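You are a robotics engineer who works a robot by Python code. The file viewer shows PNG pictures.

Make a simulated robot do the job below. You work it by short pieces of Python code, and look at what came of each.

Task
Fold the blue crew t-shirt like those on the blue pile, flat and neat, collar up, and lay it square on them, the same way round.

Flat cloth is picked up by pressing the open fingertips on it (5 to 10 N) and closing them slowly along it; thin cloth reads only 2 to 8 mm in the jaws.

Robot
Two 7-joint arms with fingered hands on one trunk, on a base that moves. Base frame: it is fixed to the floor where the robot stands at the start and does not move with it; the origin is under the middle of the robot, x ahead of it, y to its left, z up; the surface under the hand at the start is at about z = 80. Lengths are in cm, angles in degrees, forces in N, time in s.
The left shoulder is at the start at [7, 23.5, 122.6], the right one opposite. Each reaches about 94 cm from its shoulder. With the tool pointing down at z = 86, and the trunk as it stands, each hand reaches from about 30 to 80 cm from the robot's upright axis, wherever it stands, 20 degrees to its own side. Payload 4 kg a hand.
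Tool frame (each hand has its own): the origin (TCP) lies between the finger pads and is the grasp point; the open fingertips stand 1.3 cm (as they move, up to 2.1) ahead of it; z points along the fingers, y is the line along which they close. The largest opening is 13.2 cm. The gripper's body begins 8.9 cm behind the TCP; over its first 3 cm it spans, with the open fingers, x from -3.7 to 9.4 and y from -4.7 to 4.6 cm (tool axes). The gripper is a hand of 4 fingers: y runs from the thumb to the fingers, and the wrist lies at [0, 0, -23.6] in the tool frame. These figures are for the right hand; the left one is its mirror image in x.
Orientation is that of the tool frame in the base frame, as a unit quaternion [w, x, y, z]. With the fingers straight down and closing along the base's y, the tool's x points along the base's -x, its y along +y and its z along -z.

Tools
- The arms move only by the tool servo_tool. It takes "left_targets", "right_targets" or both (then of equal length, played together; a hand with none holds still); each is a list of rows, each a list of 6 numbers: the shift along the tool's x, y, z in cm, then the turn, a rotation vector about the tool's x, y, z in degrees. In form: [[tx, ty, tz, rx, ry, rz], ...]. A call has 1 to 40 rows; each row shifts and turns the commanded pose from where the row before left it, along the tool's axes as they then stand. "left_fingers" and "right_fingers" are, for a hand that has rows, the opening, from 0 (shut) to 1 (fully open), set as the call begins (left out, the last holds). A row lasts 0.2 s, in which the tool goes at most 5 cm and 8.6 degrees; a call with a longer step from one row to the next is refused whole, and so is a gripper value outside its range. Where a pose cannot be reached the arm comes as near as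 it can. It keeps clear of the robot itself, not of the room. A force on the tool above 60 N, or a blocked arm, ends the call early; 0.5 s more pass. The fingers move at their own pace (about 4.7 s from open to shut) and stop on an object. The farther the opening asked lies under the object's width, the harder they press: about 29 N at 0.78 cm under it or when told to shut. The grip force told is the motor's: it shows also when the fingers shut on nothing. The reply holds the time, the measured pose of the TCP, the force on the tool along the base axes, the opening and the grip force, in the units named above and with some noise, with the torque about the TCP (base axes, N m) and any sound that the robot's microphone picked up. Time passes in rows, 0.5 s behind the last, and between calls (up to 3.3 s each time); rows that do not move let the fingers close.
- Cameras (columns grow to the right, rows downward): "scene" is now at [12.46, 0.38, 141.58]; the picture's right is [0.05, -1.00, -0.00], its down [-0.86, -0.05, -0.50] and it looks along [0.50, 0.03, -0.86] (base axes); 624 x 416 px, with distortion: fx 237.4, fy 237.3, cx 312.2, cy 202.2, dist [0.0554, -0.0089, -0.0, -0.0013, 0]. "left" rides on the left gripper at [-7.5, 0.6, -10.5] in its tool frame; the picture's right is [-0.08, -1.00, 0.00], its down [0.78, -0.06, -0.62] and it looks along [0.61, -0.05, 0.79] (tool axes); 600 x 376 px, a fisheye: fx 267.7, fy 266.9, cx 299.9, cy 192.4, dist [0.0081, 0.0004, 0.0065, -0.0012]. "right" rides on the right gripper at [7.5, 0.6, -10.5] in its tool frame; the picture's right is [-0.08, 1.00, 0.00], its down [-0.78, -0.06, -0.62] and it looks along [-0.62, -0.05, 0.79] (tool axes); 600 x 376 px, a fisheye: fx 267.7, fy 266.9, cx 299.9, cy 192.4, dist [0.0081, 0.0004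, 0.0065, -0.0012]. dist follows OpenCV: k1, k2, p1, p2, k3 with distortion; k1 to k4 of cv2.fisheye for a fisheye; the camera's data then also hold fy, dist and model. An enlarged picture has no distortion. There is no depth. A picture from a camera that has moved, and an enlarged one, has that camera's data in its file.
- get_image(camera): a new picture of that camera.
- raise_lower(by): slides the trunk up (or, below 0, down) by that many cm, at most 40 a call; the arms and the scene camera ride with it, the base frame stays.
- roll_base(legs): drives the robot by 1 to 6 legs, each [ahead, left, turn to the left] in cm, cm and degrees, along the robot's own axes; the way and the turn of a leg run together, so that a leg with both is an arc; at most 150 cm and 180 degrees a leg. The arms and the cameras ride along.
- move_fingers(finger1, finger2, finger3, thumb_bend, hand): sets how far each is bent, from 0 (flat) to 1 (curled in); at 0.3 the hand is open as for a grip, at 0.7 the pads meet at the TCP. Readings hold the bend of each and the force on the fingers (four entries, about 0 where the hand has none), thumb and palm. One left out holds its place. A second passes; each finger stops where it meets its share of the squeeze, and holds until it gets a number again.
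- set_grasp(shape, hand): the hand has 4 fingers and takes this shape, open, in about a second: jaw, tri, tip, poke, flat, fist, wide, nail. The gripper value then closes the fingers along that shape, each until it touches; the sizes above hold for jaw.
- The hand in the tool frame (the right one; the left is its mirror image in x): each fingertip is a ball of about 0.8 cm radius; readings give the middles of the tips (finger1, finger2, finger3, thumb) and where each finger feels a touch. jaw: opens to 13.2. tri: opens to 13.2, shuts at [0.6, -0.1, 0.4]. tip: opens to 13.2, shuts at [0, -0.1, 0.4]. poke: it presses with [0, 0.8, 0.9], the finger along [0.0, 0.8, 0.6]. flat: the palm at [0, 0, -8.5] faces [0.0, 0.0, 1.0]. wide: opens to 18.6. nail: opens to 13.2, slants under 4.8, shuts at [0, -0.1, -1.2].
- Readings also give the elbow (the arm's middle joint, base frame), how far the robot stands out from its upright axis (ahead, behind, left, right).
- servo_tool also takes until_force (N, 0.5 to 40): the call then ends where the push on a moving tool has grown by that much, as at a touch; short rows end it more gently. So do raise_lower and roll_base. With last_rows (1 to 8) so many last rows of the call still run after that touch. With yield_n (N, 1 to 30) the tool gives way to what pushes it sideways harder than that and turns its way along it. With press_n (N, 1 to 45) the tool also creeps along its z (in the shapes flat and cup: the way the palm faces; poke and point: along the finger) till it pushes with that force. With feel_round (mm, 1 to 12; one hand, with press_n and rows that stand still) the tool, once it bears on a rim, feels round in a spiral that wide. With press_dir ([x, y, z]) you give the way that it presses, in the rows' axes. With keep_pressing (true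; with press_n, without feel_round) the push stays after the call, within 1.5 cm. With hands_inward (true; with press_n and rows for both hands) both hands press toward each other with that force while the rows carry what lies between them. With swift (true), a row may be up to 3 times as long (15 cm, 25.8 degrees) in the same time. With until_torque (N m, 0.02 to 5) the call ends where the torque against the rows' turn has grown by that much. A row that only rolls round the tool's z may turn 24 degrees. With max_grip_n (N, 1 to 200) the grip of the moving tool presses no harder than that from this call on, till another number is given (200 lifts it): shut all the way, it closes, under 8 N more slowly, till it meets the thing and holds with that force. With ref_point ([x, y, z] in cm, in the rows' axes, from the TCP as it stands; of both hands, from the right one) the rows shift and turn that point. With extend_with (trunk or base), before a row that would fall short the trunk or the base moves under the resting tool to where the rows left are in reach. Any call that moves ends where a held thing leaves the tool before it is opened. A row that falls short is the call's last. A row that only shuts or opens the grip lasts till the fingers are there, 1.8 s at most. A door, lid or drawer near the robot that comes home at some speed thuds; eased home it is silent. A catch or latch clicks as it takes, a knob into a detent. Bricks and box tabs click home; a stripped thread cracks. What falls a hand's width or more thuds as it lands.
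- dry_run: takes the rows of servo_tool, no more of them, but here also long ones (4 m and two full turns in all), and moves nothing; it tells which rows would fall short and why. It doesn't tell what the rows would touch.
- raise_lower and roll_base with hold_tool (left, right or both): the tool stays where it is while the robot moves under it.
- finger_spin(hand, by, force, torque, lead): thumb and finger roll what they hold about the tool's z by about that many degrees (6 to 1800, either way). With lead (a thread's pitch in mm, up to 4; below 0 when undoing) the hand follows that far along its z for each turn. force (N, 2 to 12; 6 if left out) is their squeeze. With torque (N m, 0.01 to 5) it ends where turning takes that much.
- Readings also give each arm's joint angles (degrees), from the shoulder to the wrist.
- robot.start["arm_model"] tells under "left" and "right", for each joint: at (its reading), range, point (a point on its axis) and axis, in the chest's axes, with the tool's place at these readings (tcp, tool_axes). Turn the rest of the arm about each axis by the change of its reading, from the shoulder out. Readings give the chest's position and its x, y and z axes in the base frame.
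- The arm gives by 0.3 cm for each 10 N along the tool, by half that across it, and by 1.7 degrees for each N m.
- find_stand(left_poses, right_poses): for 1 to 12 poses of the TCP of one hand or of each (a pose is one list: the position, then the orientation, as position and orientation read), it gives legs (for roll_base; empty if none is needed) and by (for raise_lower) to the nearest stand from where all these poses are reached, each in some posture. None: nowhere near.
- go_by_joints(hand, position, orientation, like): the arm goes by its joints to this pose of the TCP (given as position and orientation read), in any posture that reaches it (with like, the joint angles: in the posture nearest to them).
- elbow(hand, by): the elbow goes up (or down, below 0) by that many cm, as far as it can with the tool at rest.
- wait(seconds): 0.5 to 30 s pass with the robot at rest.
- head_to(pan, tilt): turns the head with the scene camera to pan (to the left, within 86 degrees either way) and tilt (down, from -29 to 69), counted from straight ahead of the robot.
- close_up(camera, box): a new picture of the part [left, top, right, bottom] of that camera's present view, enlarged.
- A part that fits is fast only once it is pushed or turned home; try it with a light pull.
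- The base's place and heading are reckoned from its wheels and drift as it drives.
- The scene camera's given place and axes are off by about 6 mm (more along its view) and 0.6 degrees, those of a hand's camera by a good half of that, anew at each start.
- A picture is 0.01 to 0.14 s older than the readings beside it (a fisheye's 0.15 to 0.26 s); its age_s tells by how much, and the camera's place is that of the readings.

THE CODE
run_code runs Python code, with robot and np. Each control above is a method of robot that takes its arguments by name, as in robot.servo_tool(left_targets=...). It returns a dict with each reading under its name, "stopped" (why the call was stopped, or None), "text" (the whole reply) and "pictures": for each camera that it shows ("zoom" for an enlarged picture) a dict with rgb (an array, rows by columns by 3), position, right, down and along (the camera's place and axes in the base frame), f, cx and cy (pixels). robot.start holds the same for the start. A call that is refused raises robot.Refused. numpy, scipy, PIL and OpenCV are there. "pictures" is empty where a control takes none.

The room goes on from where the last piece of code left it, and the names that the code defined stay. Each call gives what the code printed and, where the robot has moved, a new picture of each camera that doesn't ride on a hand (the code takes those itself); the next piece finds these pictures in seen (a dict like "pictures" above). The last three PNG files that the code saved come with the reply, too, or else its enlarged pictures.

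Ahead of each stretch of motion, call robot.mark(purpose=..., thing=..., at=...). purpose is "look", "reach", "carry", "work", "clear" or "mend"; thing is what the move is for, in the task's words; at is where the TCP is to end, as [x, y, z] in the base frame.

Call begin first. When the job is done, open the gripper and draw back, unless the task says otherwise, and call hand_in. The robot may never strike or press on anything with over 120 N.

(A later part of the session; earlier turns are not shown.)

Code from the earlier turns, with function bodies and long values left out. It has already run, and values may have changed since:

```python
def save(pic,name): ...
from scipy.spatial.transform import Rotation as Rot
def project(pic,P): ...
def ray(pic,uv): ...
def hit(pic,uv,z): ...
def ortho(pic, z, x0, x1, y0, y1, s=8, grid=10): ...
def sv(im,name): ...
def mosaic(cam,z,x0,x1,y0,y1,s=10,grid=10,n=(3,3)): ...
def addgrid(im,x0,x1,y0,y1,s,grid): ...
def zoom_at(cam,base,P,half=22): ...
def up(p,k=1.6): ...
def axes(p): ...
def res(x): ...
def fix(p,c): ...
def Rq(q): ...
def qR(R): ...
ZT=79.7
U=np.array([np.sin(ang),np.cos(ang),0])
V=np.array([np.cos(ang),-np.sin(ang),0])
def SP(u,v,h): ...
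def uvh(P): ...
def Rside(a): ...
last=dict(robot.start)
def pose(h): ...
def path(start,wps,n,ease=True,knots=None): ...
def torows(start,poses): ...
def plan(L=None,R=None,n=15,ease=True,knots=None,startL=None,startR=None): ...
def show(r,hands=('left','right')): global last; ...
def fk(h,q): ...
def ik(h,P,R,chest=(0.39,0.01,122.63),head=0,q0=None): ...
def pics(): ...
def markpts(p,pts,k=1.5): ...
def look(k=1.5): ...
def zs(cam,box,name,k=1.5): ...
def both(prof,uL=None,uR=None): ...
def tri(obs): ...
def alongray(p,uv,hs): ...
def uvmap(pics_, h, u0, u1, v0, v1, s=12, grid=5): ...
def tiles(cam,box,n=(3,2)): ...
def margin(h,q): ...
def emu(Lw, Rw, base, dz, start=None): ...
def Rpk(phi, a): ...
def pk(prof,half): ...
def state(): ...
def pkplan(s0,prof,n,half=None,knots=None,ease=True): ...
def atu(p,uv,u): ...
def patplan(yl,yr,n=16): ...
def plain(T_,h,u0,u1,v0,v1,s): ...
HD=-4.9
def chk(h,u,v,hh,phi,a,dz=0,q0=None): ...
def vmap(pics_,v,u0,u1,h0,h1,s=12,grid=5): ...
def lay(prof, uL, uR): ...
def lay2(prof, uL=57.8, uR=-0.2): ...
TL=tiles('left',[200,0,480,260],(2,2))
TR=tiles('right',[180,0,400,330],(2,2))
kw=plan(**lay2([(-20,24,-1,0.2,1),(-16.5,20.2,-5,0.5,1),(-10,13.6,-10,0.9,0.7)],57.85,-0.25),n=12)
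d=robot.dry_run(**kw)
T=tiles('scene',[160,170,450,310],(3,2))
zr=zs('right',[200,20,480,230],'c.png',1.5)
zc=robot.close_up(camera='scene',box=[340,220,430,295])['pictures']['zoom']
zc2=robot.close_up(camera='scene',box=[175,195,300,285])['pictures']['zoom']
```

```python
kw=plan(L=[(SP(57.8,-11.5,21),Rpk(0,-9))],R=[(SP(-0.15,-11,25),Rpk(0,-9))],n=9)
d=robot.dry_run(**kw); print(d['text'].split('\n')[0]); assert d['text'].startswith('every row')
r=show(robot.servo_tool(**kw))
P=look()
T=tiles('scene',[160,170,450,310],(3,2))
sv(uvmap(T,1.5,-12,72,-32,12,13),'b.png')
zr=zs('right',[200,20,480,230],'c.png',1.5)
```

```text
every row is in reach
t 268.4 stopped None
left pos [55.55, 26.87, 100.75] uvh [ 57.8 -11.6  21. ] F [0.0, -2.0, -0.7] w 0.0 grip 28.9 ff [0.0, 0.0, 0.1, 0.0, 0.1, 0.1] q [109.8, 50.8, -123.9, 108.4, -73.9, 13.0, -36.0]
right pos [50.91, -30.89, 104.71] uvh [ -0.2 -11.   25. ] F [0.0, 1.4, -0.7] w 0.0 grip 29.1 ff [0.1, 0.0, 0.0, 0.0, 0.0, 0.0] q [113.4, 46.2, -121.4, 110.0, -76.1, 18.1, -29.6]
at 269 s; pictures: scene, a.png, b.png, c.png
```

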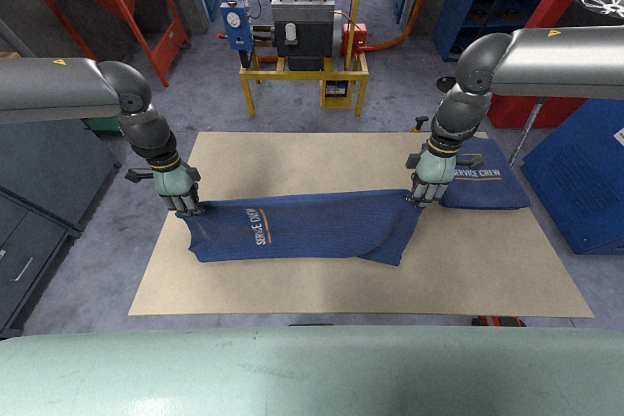

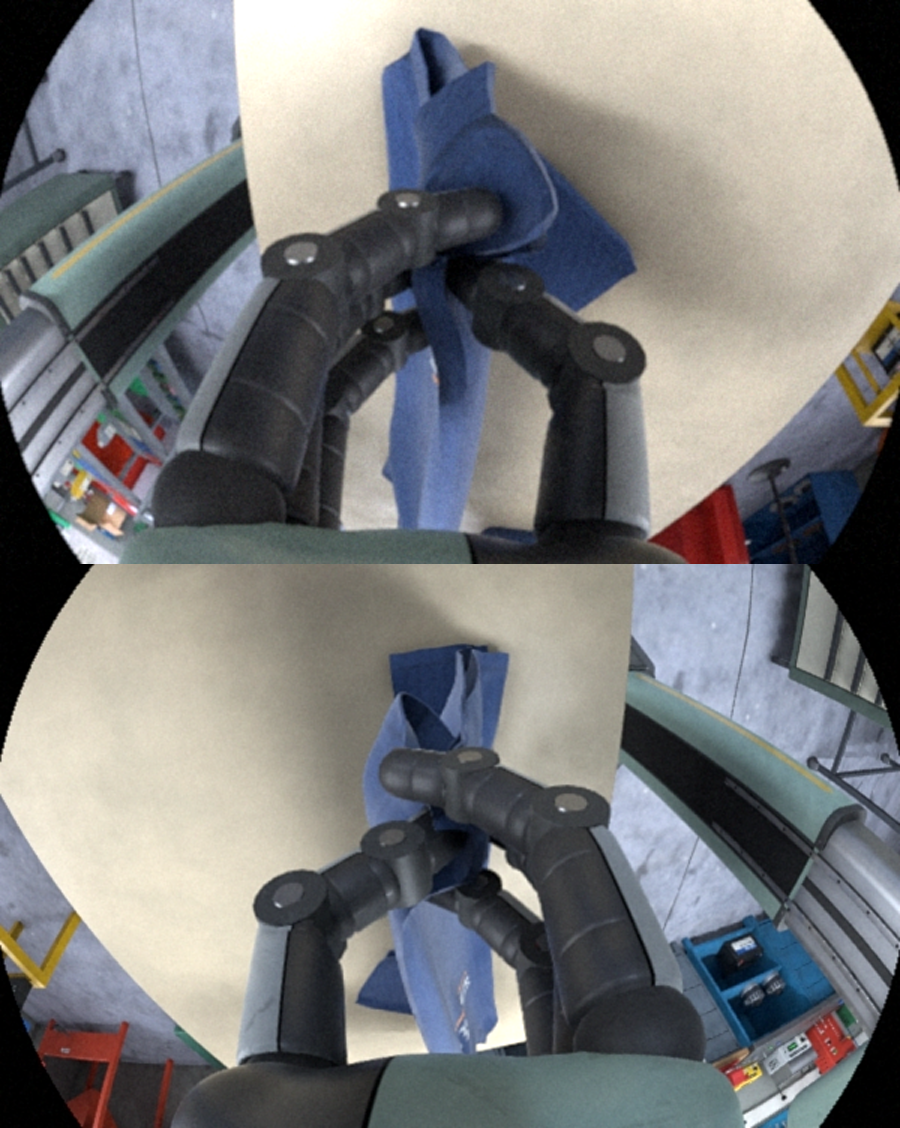

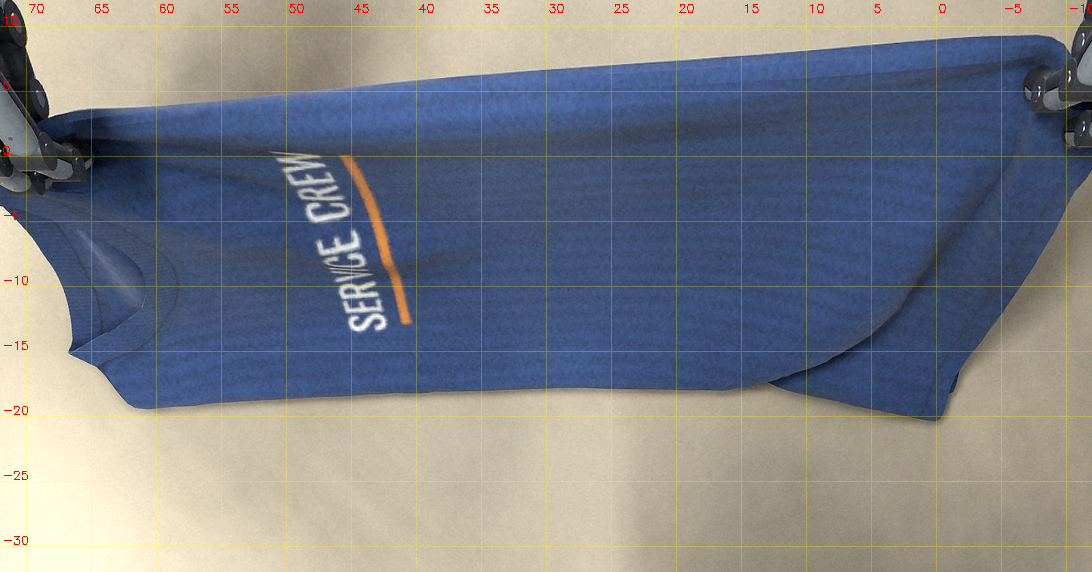

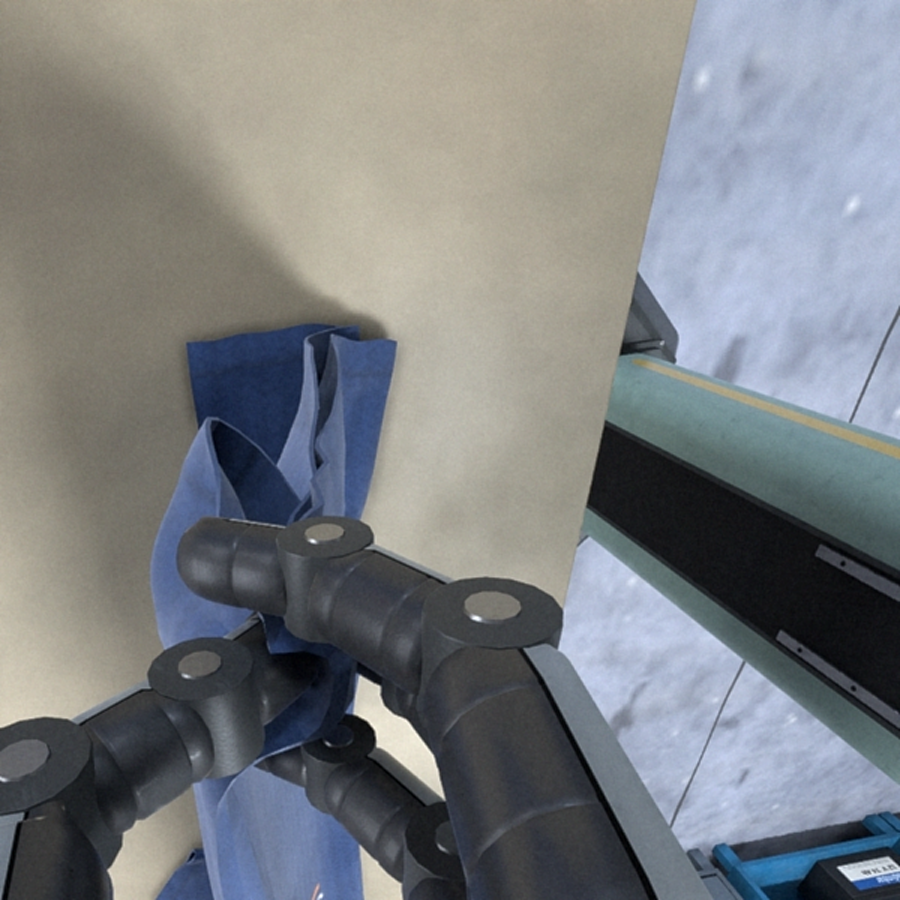

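```python
for nm,p,hh in [('flap corner',(188,342),0.8),('back fold',(358,327),1.5),('front fold',(397,341),1.5)]: print(nm,uvh(hit(zr,np.array([p])/1.5,ZT+hh)[0]).round(1))
TL=tiles('left',[200,0,480,260],(2,2))
sv(uvmap(TL,0.8,30,72,-32,10,18),'b.png')
for endv,enda in [(4,-13),(5,-12),(6,-9)]:
  W=lay2([(-8.5,16.5,-10,1.2,3),(-1.5,6.3,-12,2.5,1),(endv-2.8,2.7,enda,2.8,0),(endv+1,3.2,-2,2.8,0),(endv+2,7,2,2.8,0)])
  d=robot.dry_run(left_targets=torows(pose('left'),W['L']),right_targets=torows(pose('right'),W['R'])); print(endv,enda,[l[:170] for l in d['text'].split('\n') if 'fingertips' not in l])
```

```text
flap corner [ -2.3 -10.2   0.8]
back fold [ -2.2 -18.3   1.5]
front fold [ -1.4 -20.3   1.5]
4 -13 ['every row is in reach']
5 -12 ['every row is in reach']
6 -9 ['every row is in reach']
at 269 s; pictures: scene, b.png
```

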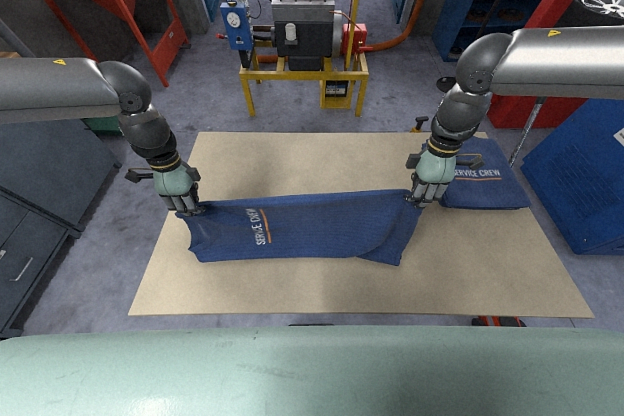

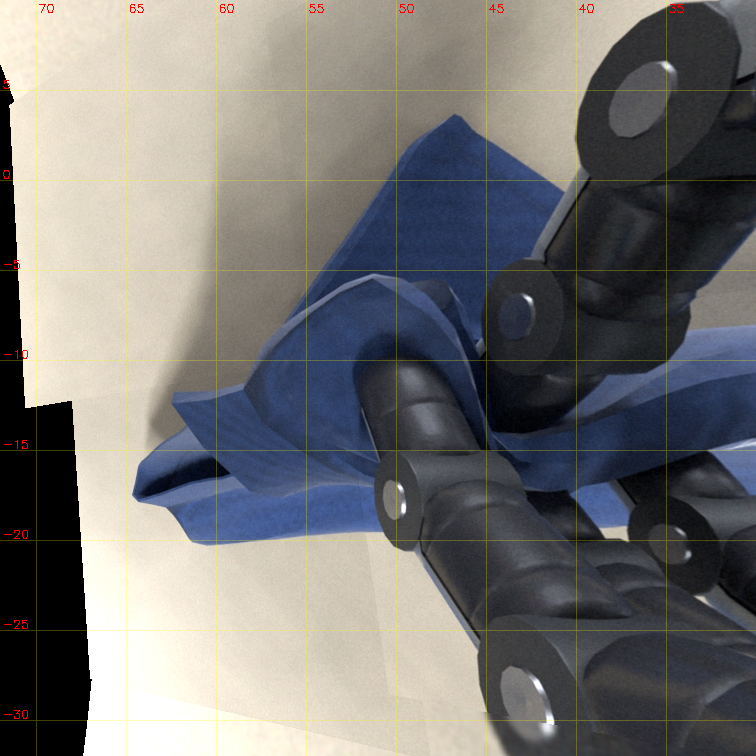

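```python
kw=plan(L=[(SP(57.8,-10.2,17.5),Rpk(0,-10)),(SP(57.8,-6,12),Rpk(0,-11))],R=[(SP(-0.15,-8.6,20.8),Rpk(0,-10)),(SP(-0.2,-3.3,14),Rpk(0,-11))],n=9)
d=robot.dry_run(**kw); print(d['text'].split('\n')[0]); assert d['text'].startswith('every row')
r=show(robot.servo_tool(**kw))
P=look()
T=tiles('scene',[160,170,450,310],(3,2))
sv(uvmap(T,1.8,-12,72,-32,12,13),'b.png')
zr=zs('right',[200,20,480,230],'c.png',1.5)
```

```text
every row is in reach
t 271.3 stopped None
left pos [61.09, 26.4, 91.69] uvh [57.8 -6.  12. ] F [-0.1, -1.9, -0.5] w 0.0 grip 29.2 ff [0.0, 0.0, 0.0, 0.0, 0.0, 0.0] q [97.4, 39.0, -127.1, 86.6, -65.7, 15.2, -44.0]
right pos [58.56, -31.51, 93.68] uvh [-0.1 -3.3 14. ] F [0.0, 1.3, -0.4] w 0.0 grip 29.2 ff [0.1, 0.1, 0.0, 0.0, 0.0, 0.0] q [98.0, 33.7, -124.9, 82.9, -67.4, 18.7, -41.7]
at 272 s; pictures: scene, a.png, b.png, c.png
```

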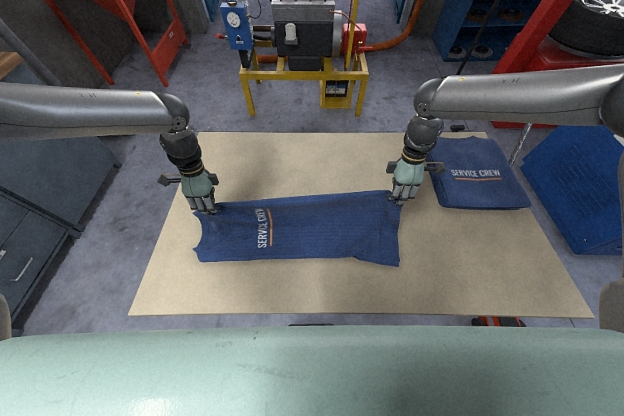

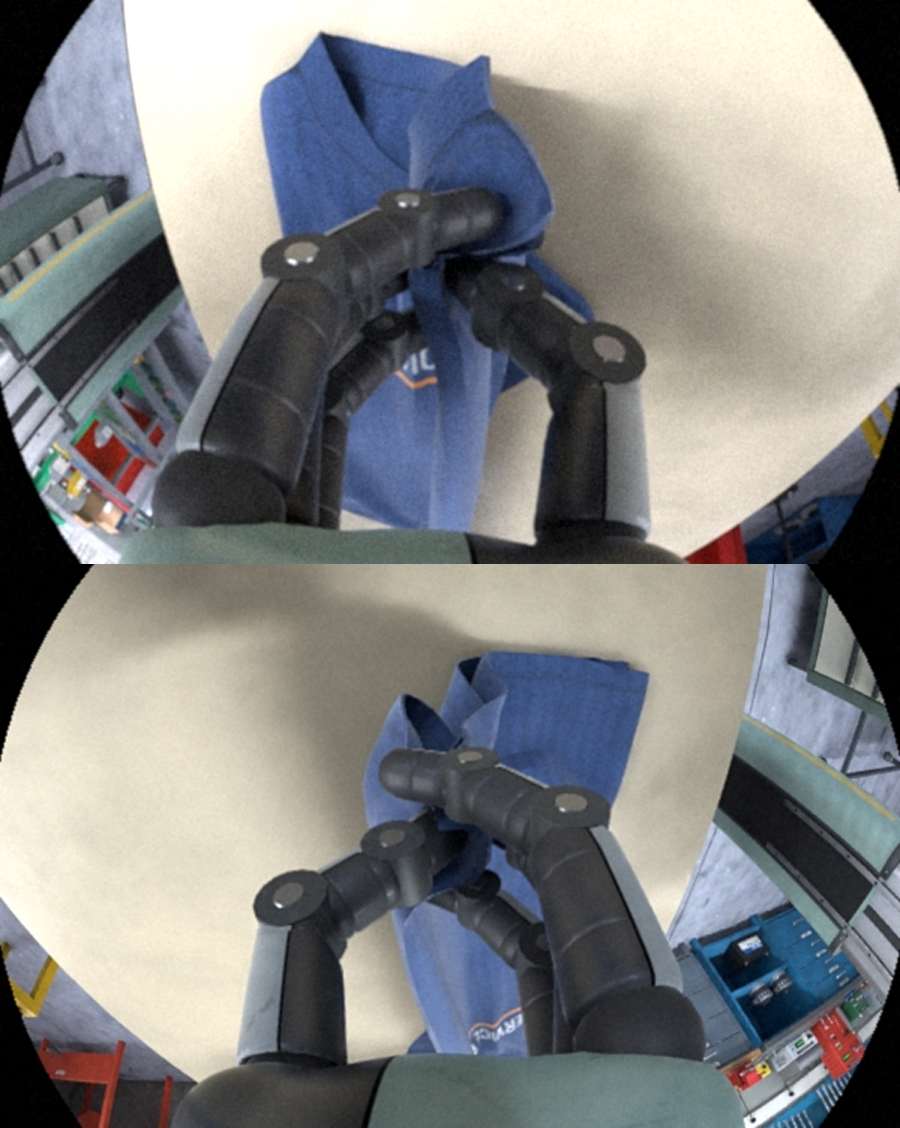

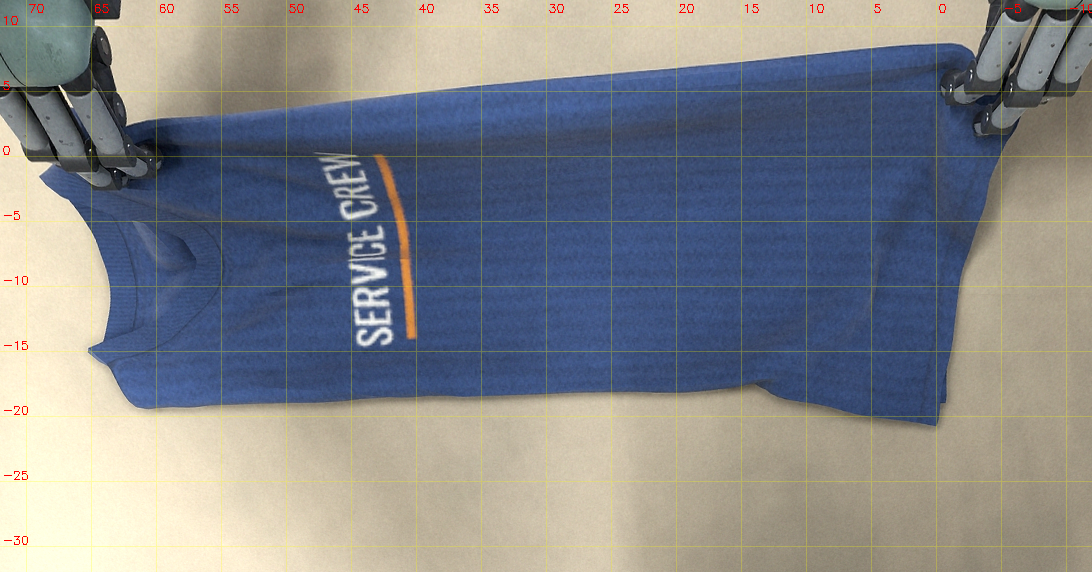

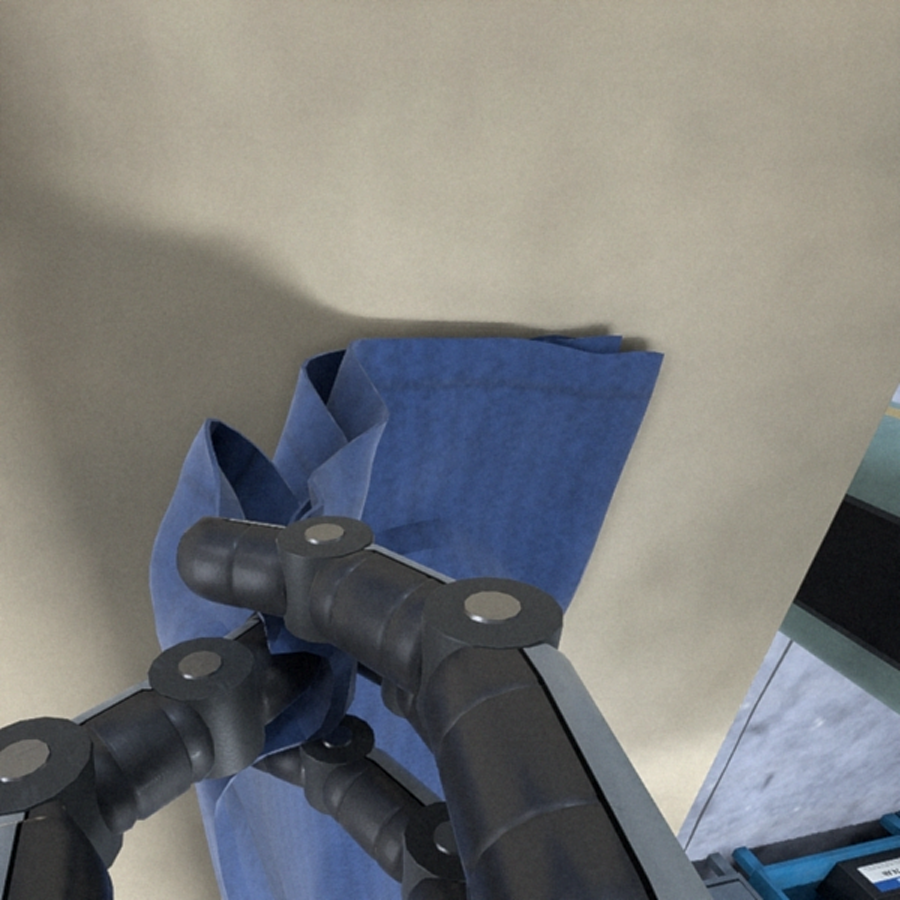

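```python
for tl in ([-18,-17,-14,-11],[-18,-17,-13,-9],[-16,-15,-11,-7]):
    W=lay2([(-3.8,9.2,tl[0],2.6,1.1),(-0.8,6.5,tl[1],2.6,0.7),(2,4.3,tl[2],2.6,0.3),(4.2,2.7,tl[3],2.6,-0.05)],57.8,-0.2)
    kw=plan(**W,n=12)
    d=robot.dry_run(**kw); print(tl,d['text'].split('\n')[0][:150])
    if d['text'].startswith('every row'): break
assert d['text'].startswith('every row')
r=show(robot.servo_tool(**kw))
P=look()
T=tiles('scene',[160,160,450,310],(3,2))
sv(uvmap(T,1.5,-12,72,-30,18,13),'b.png')
zr=zs('right',[200,20,480,230],'c.png',1.5)
```

```text
[-18, -17, -14, -11] right hand would fall short: row 11 (row 11: joint 3 at its end (1 is at the shoulder); short by 0.9 cm and 1.0 degrees; another posture of the arm re
[-18, -17, -13, -9] every row is in reach
t 274.7 stopped None
left pos [71.45, 25.53, 82.41] uvh [57.9  4.4  2.7] F [-0.6, -2.2, 1.1] w 0.0 grip 28.8 ff [0.0, 0.1, 0.1, 0.0, 0.0, 0.0] q [78.9, 16.9, -128.6, 36.8, -61.9, 29.1, -62.4]
right pos [68.84, -32.57, 82.48] uvh [-0.2  7.   2.8] F [-0.6, 2.1, 2.5] w 0.0 grip 29.2 ff [0.0, 0.0, 0.0, 0.0, 0.0, 0.1] q [76.7, 6.3, -140.7, 24.5, -57.6, 42.6, -56.7]
at 275 s; pictures: scene, a.png, b.png, c.png
```

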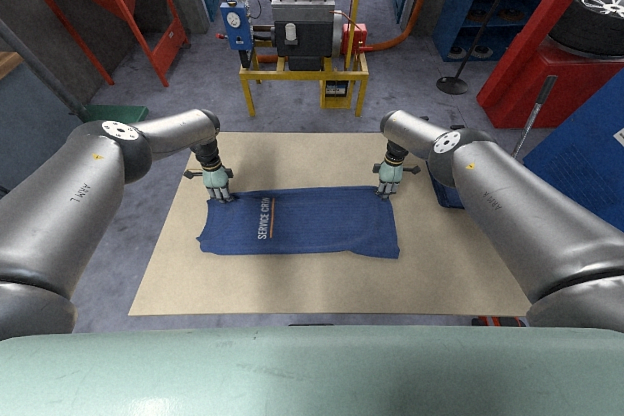

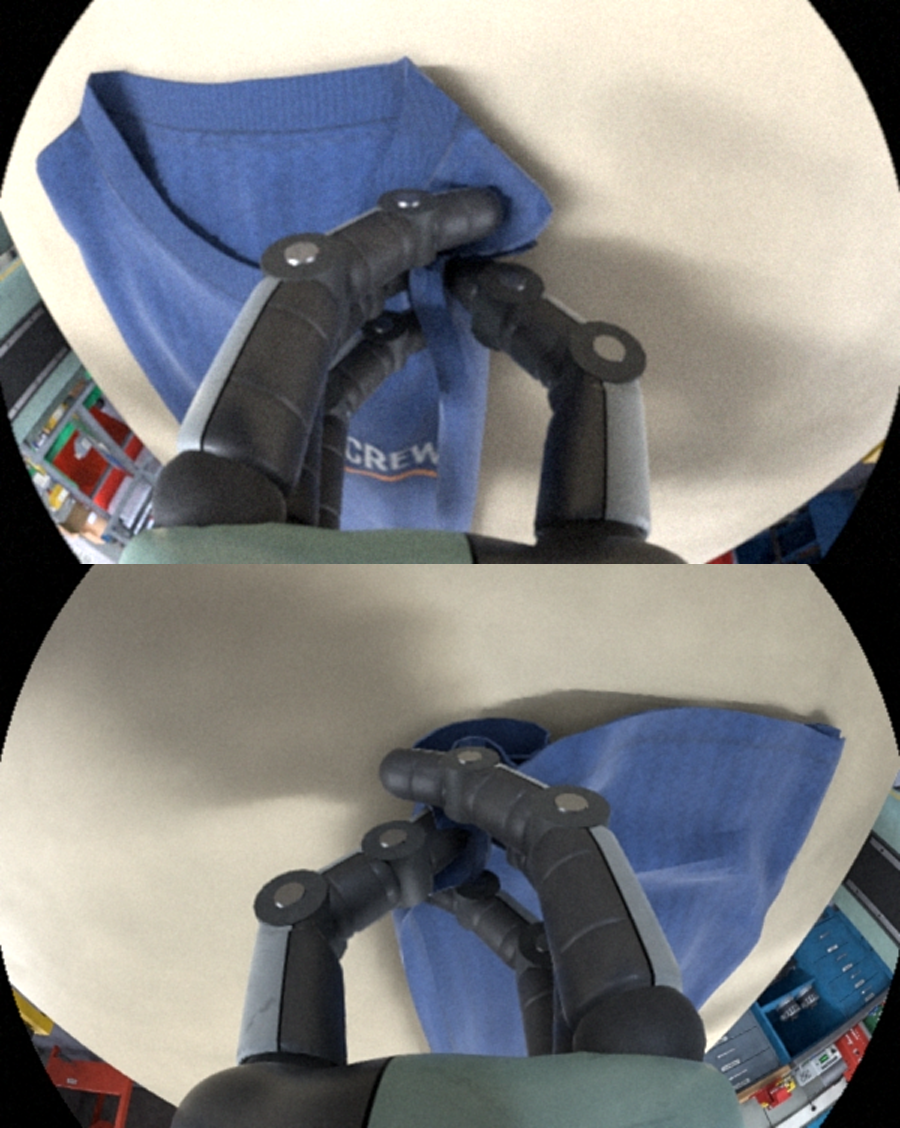

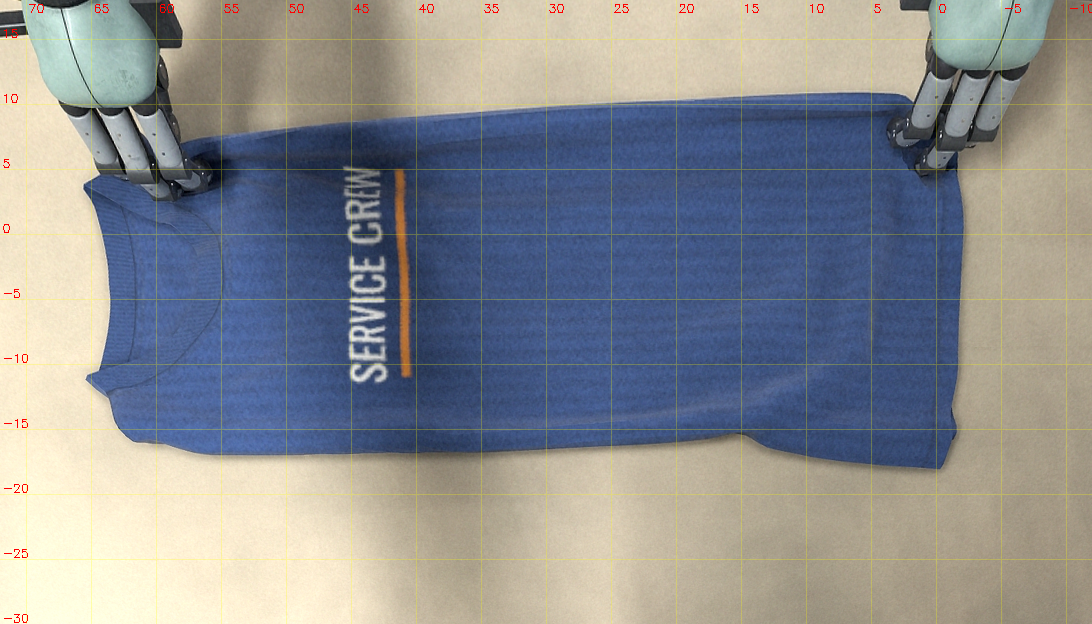

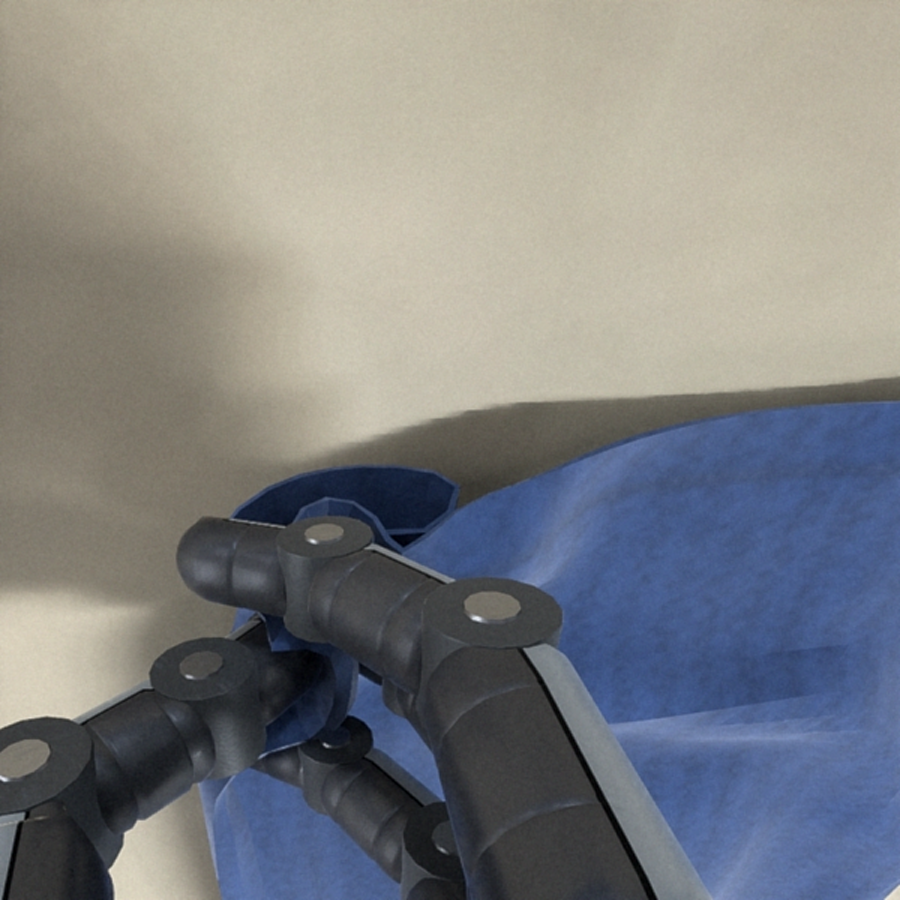

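```python
W=lay2([(4.7,2.95,-7,2.6,0),(6.2,3.1,-3,2.6,0),(7.6,3.3,2,2.6,0),(7.8,6.5,4,2.6,0),(6,11.5,3,2.6,0)],57.8,-0.2)
kw=plan(**W,n=15,ease=False,knots=np.array([0,4,7,10,12.5,15])/15)
d=robot.dry_run(**kw); print(d['text'].split('\n')[0][:200]); assert d['text'].startswith('every row')
robot.mark(purpose='clear',thing='blue t-shirt, far fold',at=list(np.round(SP(57.8,6,11.5),1)))
r=show(robot.servo_tool(left_fingers=0.35,right_fingers=0.35,**kw))
P=look()
TS2=tiles('scene',[160,160,450,310],(3,2))
sv(uvmap(TS2,1.5,-12,72,-26,20,13),'b.png')
for half in (6.5,5.8,5.2):
    w=pk([(36,-2,14,50,0),(28.6,-3.3,7.5,90,-1),(28.6,-3.3,2.5,90,-1)],half)
    w['L'][0]=(SP(42,-3,14),Rpk(45,0)); w['R'][0]=(SP(14,5,14),Rpk(45,0))
    d=robot.dry_run(left_targets=torows(pose('left'),w['L']),right_targets=torows(pose('right'),w['R'])); print(half,[l[:200] for l in d['text'].split('\n') if 'fingertips' not in l])
```

```text
every row is in reach
t 278.4 stopped None
left pos [73.09, 25.32, 91.22] uvh [57.8  6.  11.5] F [-0.4, -0.3, -0.4] w 4.7 grip 0.0 ff [0.1, 0.0, 0.0, 0.0, 0.1, 0.0] q [90.9, 34.8, -118.1, 70.0, -61.3, 7.5, -52.5]
right pos [70.29, -32.72, 91.08] uvh [-0.3  8.5 11.4] F [0.6, 0.1, -0.1] w 4.7 grip 0.1 ff [0.1, 0.1, 0.0, 0.0, 0.1, 0.0] q [90.7, 27.4, -120.2, 63.6, -60.5, 11.1, -49.7]
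6.5 ['left hand would fall short: row 2 (row 2: the arm would meet the other arm; short by 1.9 cm and 5.0 degrees; another posture of the arm reaches the last pose; with extend_with the robot looks for a pl', 'right hand would fall short: row 2 (row 2: the arm would meet the other arm; short by 1.0 cm and 3.0 degrees; another posture of the arm reaches the last pose; with extend_with the robot looks for a p']
5.8 ['right hand would fall short: row 2 (row 2: the arm would meet the other arm; short by 1.9 cm and 5.0 degrees; another posture of the arm reaches the last pose; with extend_with the robot looks for a p']
5.2 ['right hand would fall short: row 2 (row 2: the arm would meet the other arm; short by 3.5 cm and 10.0 degrees; another posture of the arm reaches the last pose; with extend_with the robot looks for a ']
at 278 s; pictures: scene, a.png, b.png
```

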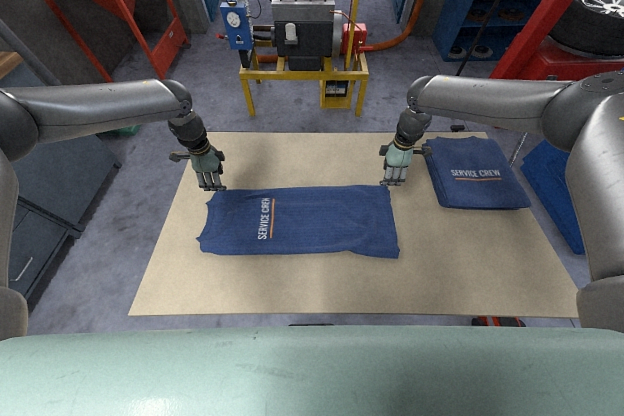

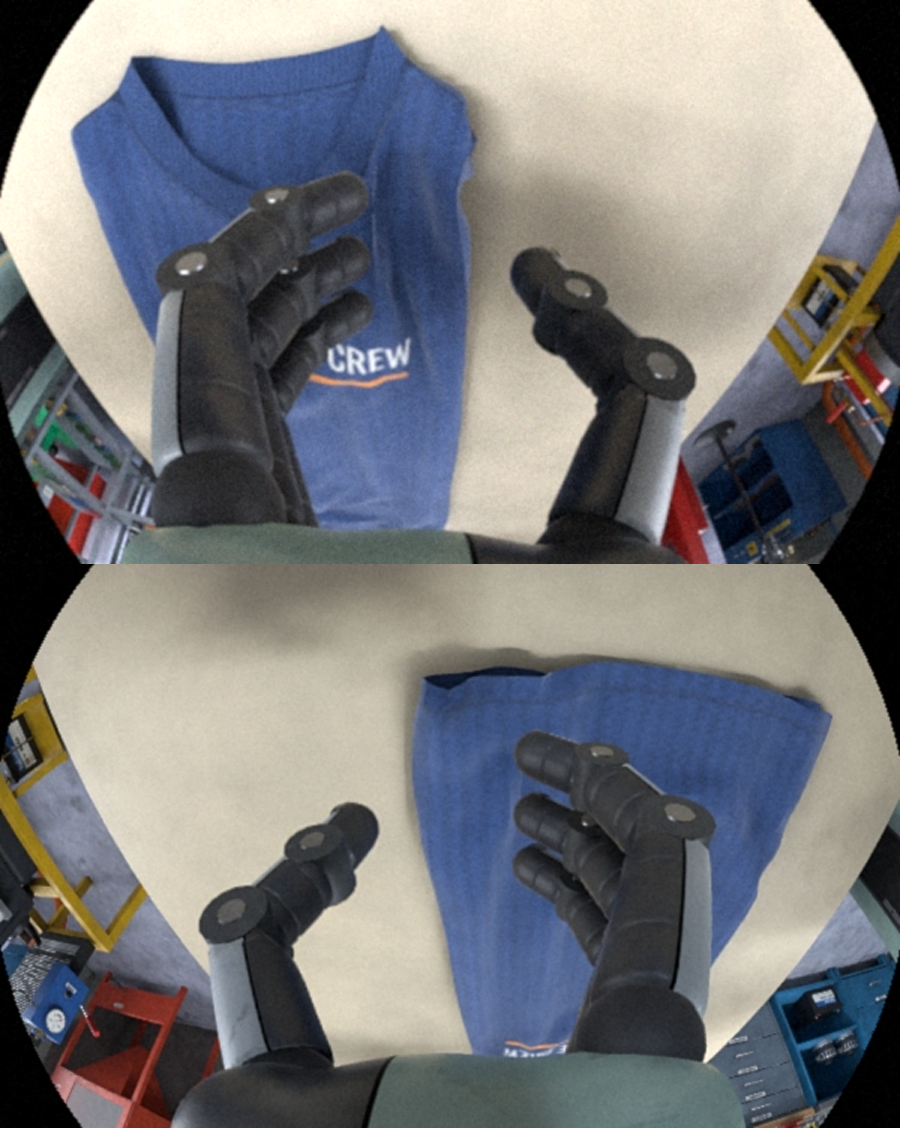

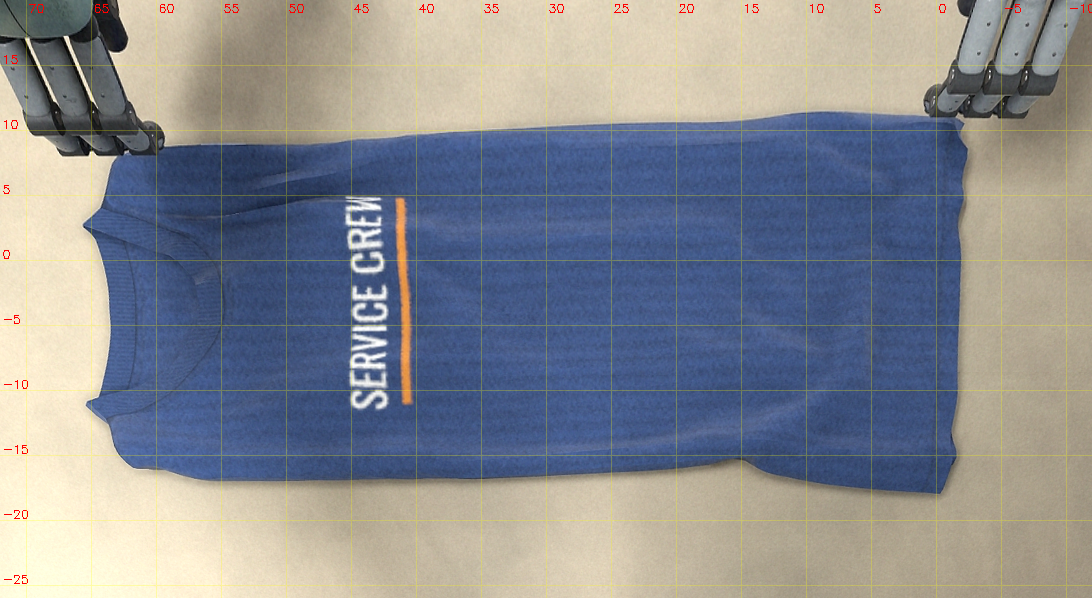

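```python
LEAN=0
def pk(prof,half):
    L=[];R=[]
    for u,v,h,phi,a in prof:
        p=np.radians(phi); n=-np.sin(p)*V+np.cos(p)*U; c=SP(u,v,h)
        R0_=Rpk(phi,a); zz=R0_.apply([0,0,1]); ax=np.cross(zz,-n)   # turning about ax tips the fingers toward -n
        L.append((c+half*n,Rot.from_rotvec(np.radians(LEAN)*ax)*R0_)); R.append((c-half*n,Rot.from_rotvec(-np.radians(LEAN)*ax)*R0_))
    return dict(L=L,R=R)
def dr(w):
    d=robot.dry_run(left_targets=torows(pose('left'),w['L']),right_targets=torows(pose('right'),w['R']))
    return [l[:135] for l in d['text'].split('\n') if 'fingertips' not in l]
for LEAN,half in [(0,8),(0,7.5),(0,7),(3,6.5),(4,6.0),(5,6.0),(6,5.8),(7,5.5)]:
    w=pk([(36,-2,14,50,0),(28.6,-3.3,7.5,90,-1),(28.6,-3.3,2.5,90,-1),(28.6,-3.3,24,90,0),(28,0,38,50,15),(27,4,41,8,36),(27,25,39,8,57)],half)
    w['L'][0]=(SP(42,-6,14),Rpk(45,0)); w['R'][0]=(SP(14,5,14),Rpk(45,0))
    print(LEAN,half,dr(w))
```

```text
0 8 ['left hand would fall short: row 2 (row 2: the arm would meet the other arm; short by 1.5 cm and 4.0 degrees; another posture of the arm', 'right hand would fall short: row 2, 3 (row 2: the arm would meet the other arm; short by 0.9 cm and 3.0 degrees; another posture of the']
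0 7.5 ['left hand would fall short: row 2 (row 2: the arm would meet the other arm; short by 1.0 cm and 3.0 degrees; another posture of the arm', 'right hand would fall short: row 2 (row 2: the arm would meet the other arm; short by 1.0 cm and 3.0 degrees; another posture of the ar']
0 7 ['left hand would fall short: row 2 (row 2: the arm would meet the other arm; short by 1.0 cm and 3.0 degrees; another posture of the arm', 'right hand would fall short: row 2 (row 2: the arm would meet the other arm; short by 0.9 cm and 2.0 degrees; another posture of the ar']
3 6.5 ['left hand would fall short: row 2 (row 2: the arm would meet the other arm; short by 1.7 cm and 5.0 degrees; another posture of the arm', 'right hand would fall short: row 2, 3 (row 2: the arm would meet the other arm; short by 0.9 cm and 3.0 degrees; another posture of the']
4 6.0 ['left hand would fall short: row 2 (row 2: the arm would meet the other arm; short by 1.6 cm and 5.0 degrees; another posture of the arm', 'right hand would fall short: row 2, 3 (row 2: the arm would meet the other arm; short by 0.9 cm and 3.0 degrees; another posture of the']
5 6.0 ['left hand would fall short: row 2 (row 2: the arm would meet the other arm; short by 1.0 cm and 3.0 degrees; another posture of the arm', 'right hand would fall short: row 2 (row 2: the arm would meet the other arm; short by 1.0 cm and 3.0 degrees; another posture of the ar']
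6 5.8 ['left hand would fall short: row 6, 7 (row 6: the arm would meet the other arm; short by 0.9 cm and 5.0 degrees; another posture of the ', 'right hand would fall short: row 2, 3, 4, 5, 6, 7 (row 2: the arm would meet the other arm; short by 1.8 cm and 5.0 degrees; another po']
7 5.5 ['left hand would fall short: row 6, 7 (row 6: the arm would meet the other arm; short by 0.7 cm and 4.0 degrees; another posture of the ', 'right hand would fall short: row 2, 3, 4, 5, 6, 7 (row 2: the arm would meet the other arm; short by 1.8 cm and 5.0 degrees; another po']
at 278 s; pictures: scene
```

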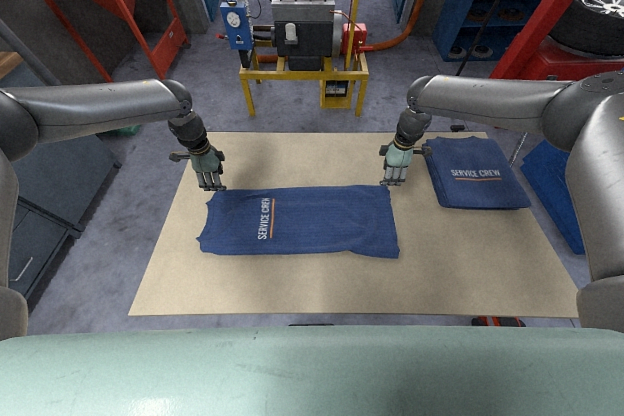

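```python
for LEAN,half in [(0,7),(0,6.6),(0,6.2),(2,6.5),(2,6.2),(3,6.2),(4,6.0)]:
    w=pk([(36,-2,14,50,0),(28.6,-3.3,10,90,-1),(28.6,-3.3,7.5,90,-1),(28.6,-3.3,2.5,90,-1),(28.6,-3.3,24,90,0),(28,0,38,50,15),(27,4,41,8,36),(27,25,39,8,57)],half)
    w['L'][0]=(SP(43,-8,14),Rpk(50,0)); w['R'][0]=(SP(14,8,14),Rpk(50,0))
    w['L'][1]=(SP(29.5,-13.5,10.5),Rpk(88,0)); w['R'][1]=(SP(27.5,7,10.5),Rpk(88,0))
    print(LEAN,half,dr(w))
```

```text
0 7 ['left hand would fall short: row 3 (row 3: the arm would meet the other arm; short by 2.2 cm and 1.0 degrees; another posture of the arm', 'right hand would fall short: row 3 (row 3: the arm would meet the other arm; short by 3.2 cm and 2.0 degrees; another posture of the ar']
0 6.6 ['left hand would fall short: row 3 (row 3: the arm would meet the other arm; short by 2.4 cm and 1.0 degrees; another posture of the arm', 'right hand would fall short: row 3 (row 3: the arm would meet the other arm; short by 3.5 cm and 2.0 degrees; another posture of the ar']
0 6.2 ['every row is in reach']
2 6.5 ['left hand would fall short: row 3 (row 3: the arm would meet the other arm; short by 2.3 cm and 1.0 degrees; another posture of the arm', 'right hand would fall short: row 3 (row 3: the arm would meet the other arm; short by 3.3 cm and 2.0 degrees; another posture of the ar']
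2 6.2 ['every row is in reach']
3 6.2 ['left hand would fall short: row 7 (row 7: the arm would meet the other arm; short by 2.1 cm and 12.0 degrees; another posture of the ar', 'right hand would fall short: row 3, 4, 5, 6, 7, 8 (row 3: the arm would meet the other arm; short by 3.5 cm and 3.0 degrees; another po']
4 6.0 ['left hand would fall short: row 3 (row 3: the arm would meet the other arm; short by 1.9 cm and 2.0 degrees; another posture of the arm', 'right hand would fall short: row 3 (row 3: the arm would meet the other arm; short by 3.5 cm and 3.0 degrees; another posture of the ar']
at 278 s; pictures: scene
```

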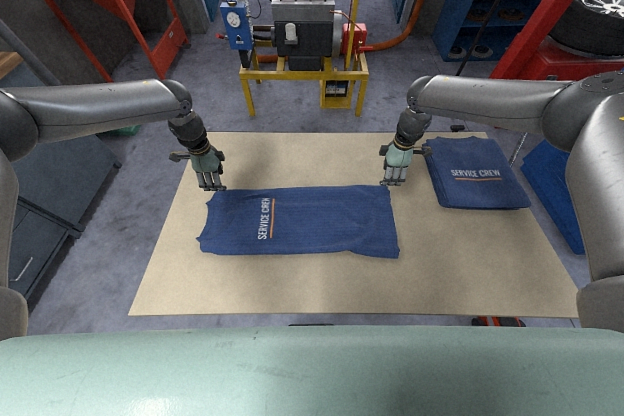

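```python
def approach(half,vc=-3.2,uc=28.6,n=19):
    w=pk([(uc,vc,7.5,90,-1)],half)
    L=[(SP(43,-6,13.5),Rpk(50,0)),(SP(30,vc-half-1.6,10.5),Rpk(86,-1)),w['L'][0]]
    R=[(SP(14,8,13.5),Rpk(50,0)),(SP(27.3,vc+half+1.6,10.5),Rpk(86,-1)),w['R'][0]]
    return plan(L=L,R=R,n=n,knots=np.array([0,0.43,0.8,1])),w
for LEAN,half in [(0,7),(0,6.5),(2,6.5),(2,6.2),(3,6.2),(0,6.0)]:
    kw,w=approach(half)
    w2=pk([(28.6,-3.2,2.5,90,-1),(28.6,-3.2,24,90,0),(28.6,-3.2,37,90,0)]+[(28.6-2*f,-3.2+8*f,37+4*f,90-82*f,36*f) for f in np.linspace(0,1,13)[1:]]+[(27,15,40,4,46),(27,25,39,0,57)],half)
    for h,k in (('left','L'),('right','R')): kw[h+'_targets']=list(kw[h+'_targets'])+list(torows(w[k][0],w2[k]))
    d=robot.dry_run(**kw); print(LEAN,half,[l[:135] for l in d['text'].split('\n') if 'fingertips' not in l])
```

```text
0 7 ['left hand would fall short: row 15 (row 15: the arm would meet the other arm; short by 0.9 cm and 1.0 degrees; another posture of the a']
0 6.5 ['left hand would fall short: row 22 (row 22: the arm would meet the other arm; short by 0.9 cm and 0.0 degrees; another posture of the a', 'right hand would fall short: row 15, 22 (row 15: the arm would meet the other arm; short by 0.9 cm and 1.0 degrees; another posture of ']
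2 6.5 ['right hand would fall short: row 15, 20, 22 (row 15: the arm would meet the other arm; short by 0.6 cm and 1.0 degrees; another posture']
2 6.2 ['every row is in reach']
3 6.2 ['right hand would fall short: row 15, 20, 22 (row 15: the arm would meet the other arm; short by 1.0 cm and 2.0 degrees; another posture']
0 6.0 ['left hand would fall short: row 14 (row 14: the arm would meet the other arm; short by 0.5 cm and 2.0 degrees; another posture of the a']
at 278 s; pictures: scene
```

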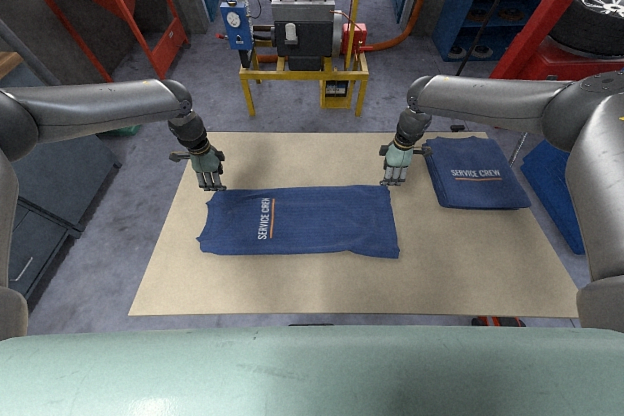

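```python
import re
def test(half,uc=28.6,vc=-3.2):
    kw,w=approach(half,vc,uc)
    w2=pk([(uc,vc,2.5,90,-1),(uc,vc,24,90,0),(uc,vc,37,90,0)]+[(uc-2*f,vc+8*f,37+4*f,90-82*f,36*f) for f in np.linspace(0,1,13)[1:]]+[(27,15,40,4,46),(27,25,39,0,57)],half)
    for h,k in (('left','L'),('right','R')): kw[h+'_targets']=list(kw[h+'_targets'])+list(torows(w[k][0],w2[k]))
    d=robot.dry_run(**kw); return [re.sub(r'hand would fall short: |the arm would meet the |; another.*','',l)[:100] for l in d['text'].split('\n') if 'fingertips' not in l]
for LEAN,half in [(0,9.6),(0,8.5),(0,8),(0,7.5),(4,7.5),(4,7),(6,7),(6,6.5),(9,6.5),(9,7)]:
    print(LEAN,half,test(half))
```

```text
0 9.6 ['left row 21 (row 21: other arm; short by 18.3 cm and 1.0 degrees', 'right row 16, 17, 18, 19, 20, 21 (row 16: other arm; short by 0.8 cm and 1.0 degrees']
0 8.5 ['left row 17 (row 17: other arm; short by 0.8 cm and 1.0 degrees', 'right row 16, 17 (row 16: other arm; short by 0.7 cm and 1.0 degrees']
0 8 ['left row 17 (row 17: other arm; short by 0.8 cm and 1.0 degrees', 'right row 16, 17 (row 16: other arm; short by 0.8 cm and 1.0 degrees']
0 7.5 ['every row is in reach']
4 7.5 ['left row 21 (row 21: other arm; short by 18.4 cm and 1.0 degrees', 'right row 16, 17, 18, 19, 20 (row 16: other arm; short by 0.7 cm and 1.0 degrees']
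4 7 ['left row 22, 23, 24, 25, 26, 27, 28, 29, 30, 31, 32, 33, 34, 35, 36 (row 22: other arm; short by 4.3', 'right row 16, 20, 21, 22, 23, 24, 25, 26, 27, 28, 29, 30, 31, 32, 33, 34, 35, 36 (row 16: other arm;']
6 7 ['right row 16, 20 (row 16: other arm; short by 0.7 cm and 1.0 degrees']
6 6.5 ['left row 35 (row 35: other arm; short by 1.0 cm and 1.0 degrees', 'right row 19, 20, 21, 22, 23, 24, 25, 26, 27, 28, 29, 30, 31, 32, 33, 34, 35, 36 (row 19: joint 7 at']
9 6.5 ['left row 20 (row 20: other arm; short by 4.1 cm and 0.0 degrees', 'right row 16, 17, 18, 19, 20, 21, 22 (row 16: other arm; short by 0.6 cm and 2.0 degrees']
9 7 ['left row 21 (row 21: other arm; short by 19.1 cm and 1.0 degrees', 'right row 16, 17, 18, 19, 20, 21 (row 16: other arm; short by 0.6 cm and 2.0 degrees']
at 278 s; pictures: scene
```

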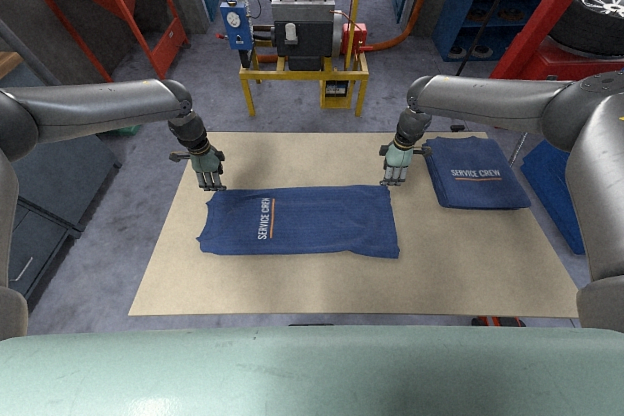

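```python
CH=np.array(last['chest position']); print(CH,last['left_joint angles'],last['right_joint angles'])
print([k for k in last if 'elbow' in k],uvh(last['left_elbow']).round(1),uvh(last['right_elbow']).round(1))
LEAN=0
for dz in (0,-7,-13):
  for half in (9.6,6.5):
    w=pk([(28.6,-3.2,2.5,90,-1)],half)
    out=[]
    for h,k in (('left','L'),('right','R')):
        q,e=ik(h,*w[k][0],chest=CH+[0,0,dz],head=HD)
        pts=fk(h,q)[2]; Rb=Rot.from_euler('z',HD,degrees=True)
        print(dz,half,h,q,e,[tuple(uvh(Rb.apply(p)+CH+[0,0,dz]).round(0).astype(int).tolist()) for p in pts[3:]])
```

```text
[ 8.0600e+00 -9.0000e-02  1.3543e+02] [90.9, 34.8, -118.1, 70.0, -61.3, 7.5, -52.5] [90.7, 27.4, -120.2, 63.6, -60.5, 11.1, -49.7]
['left_elbow', 'right_elbow'] [ 67.8 -20.2  54.7] [-10.3 -17.8  54.6]
0 9.6 left [  76.   11. -112.   89.  -64.  -13.   77.] 0.0 []
0 9.6 right [  73.  -21. -146.   19.  -51.   37. -117.] 0.33 []
0 6.5 left [  76.   10. -111.   83.  -64.  -11.   73.] 0.0 []
0 6.5 right [  76.  -14. -127.   33.  -60.   18. -123.] 0.01 []
-7 9.6 left [  88.   11. -116.   99.  -63.   -6.   87.] 0.0 []
-7 9.6 right [  85.  -15. -133.   35.  -60.   29. -119.] 0.01 []
-7 6.5 left [  88.   11. -115.   93.  -64.   -3.   82.] 0.0 []
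-7 6.5 right [  86.   -8. -121.   49.  -64.   16. -118.] 0.0 []
-13 9.6 left [  98.   11. -117.  105.  -63.    1.   92.] 0.0 []
-13 9.6 right [  93.  -12. -128.   45.  -64.   28. -117.] 0.0 []
-13 6.5 left [  97.   11. -117.   99.  -63.    4.   87.] 0.0 []
-13 6.5 right [  95.   -6. -122.   58.  -65.   21. -112.] 0.0 []
at 278 s; pictures: none, as the robot has not moved
```

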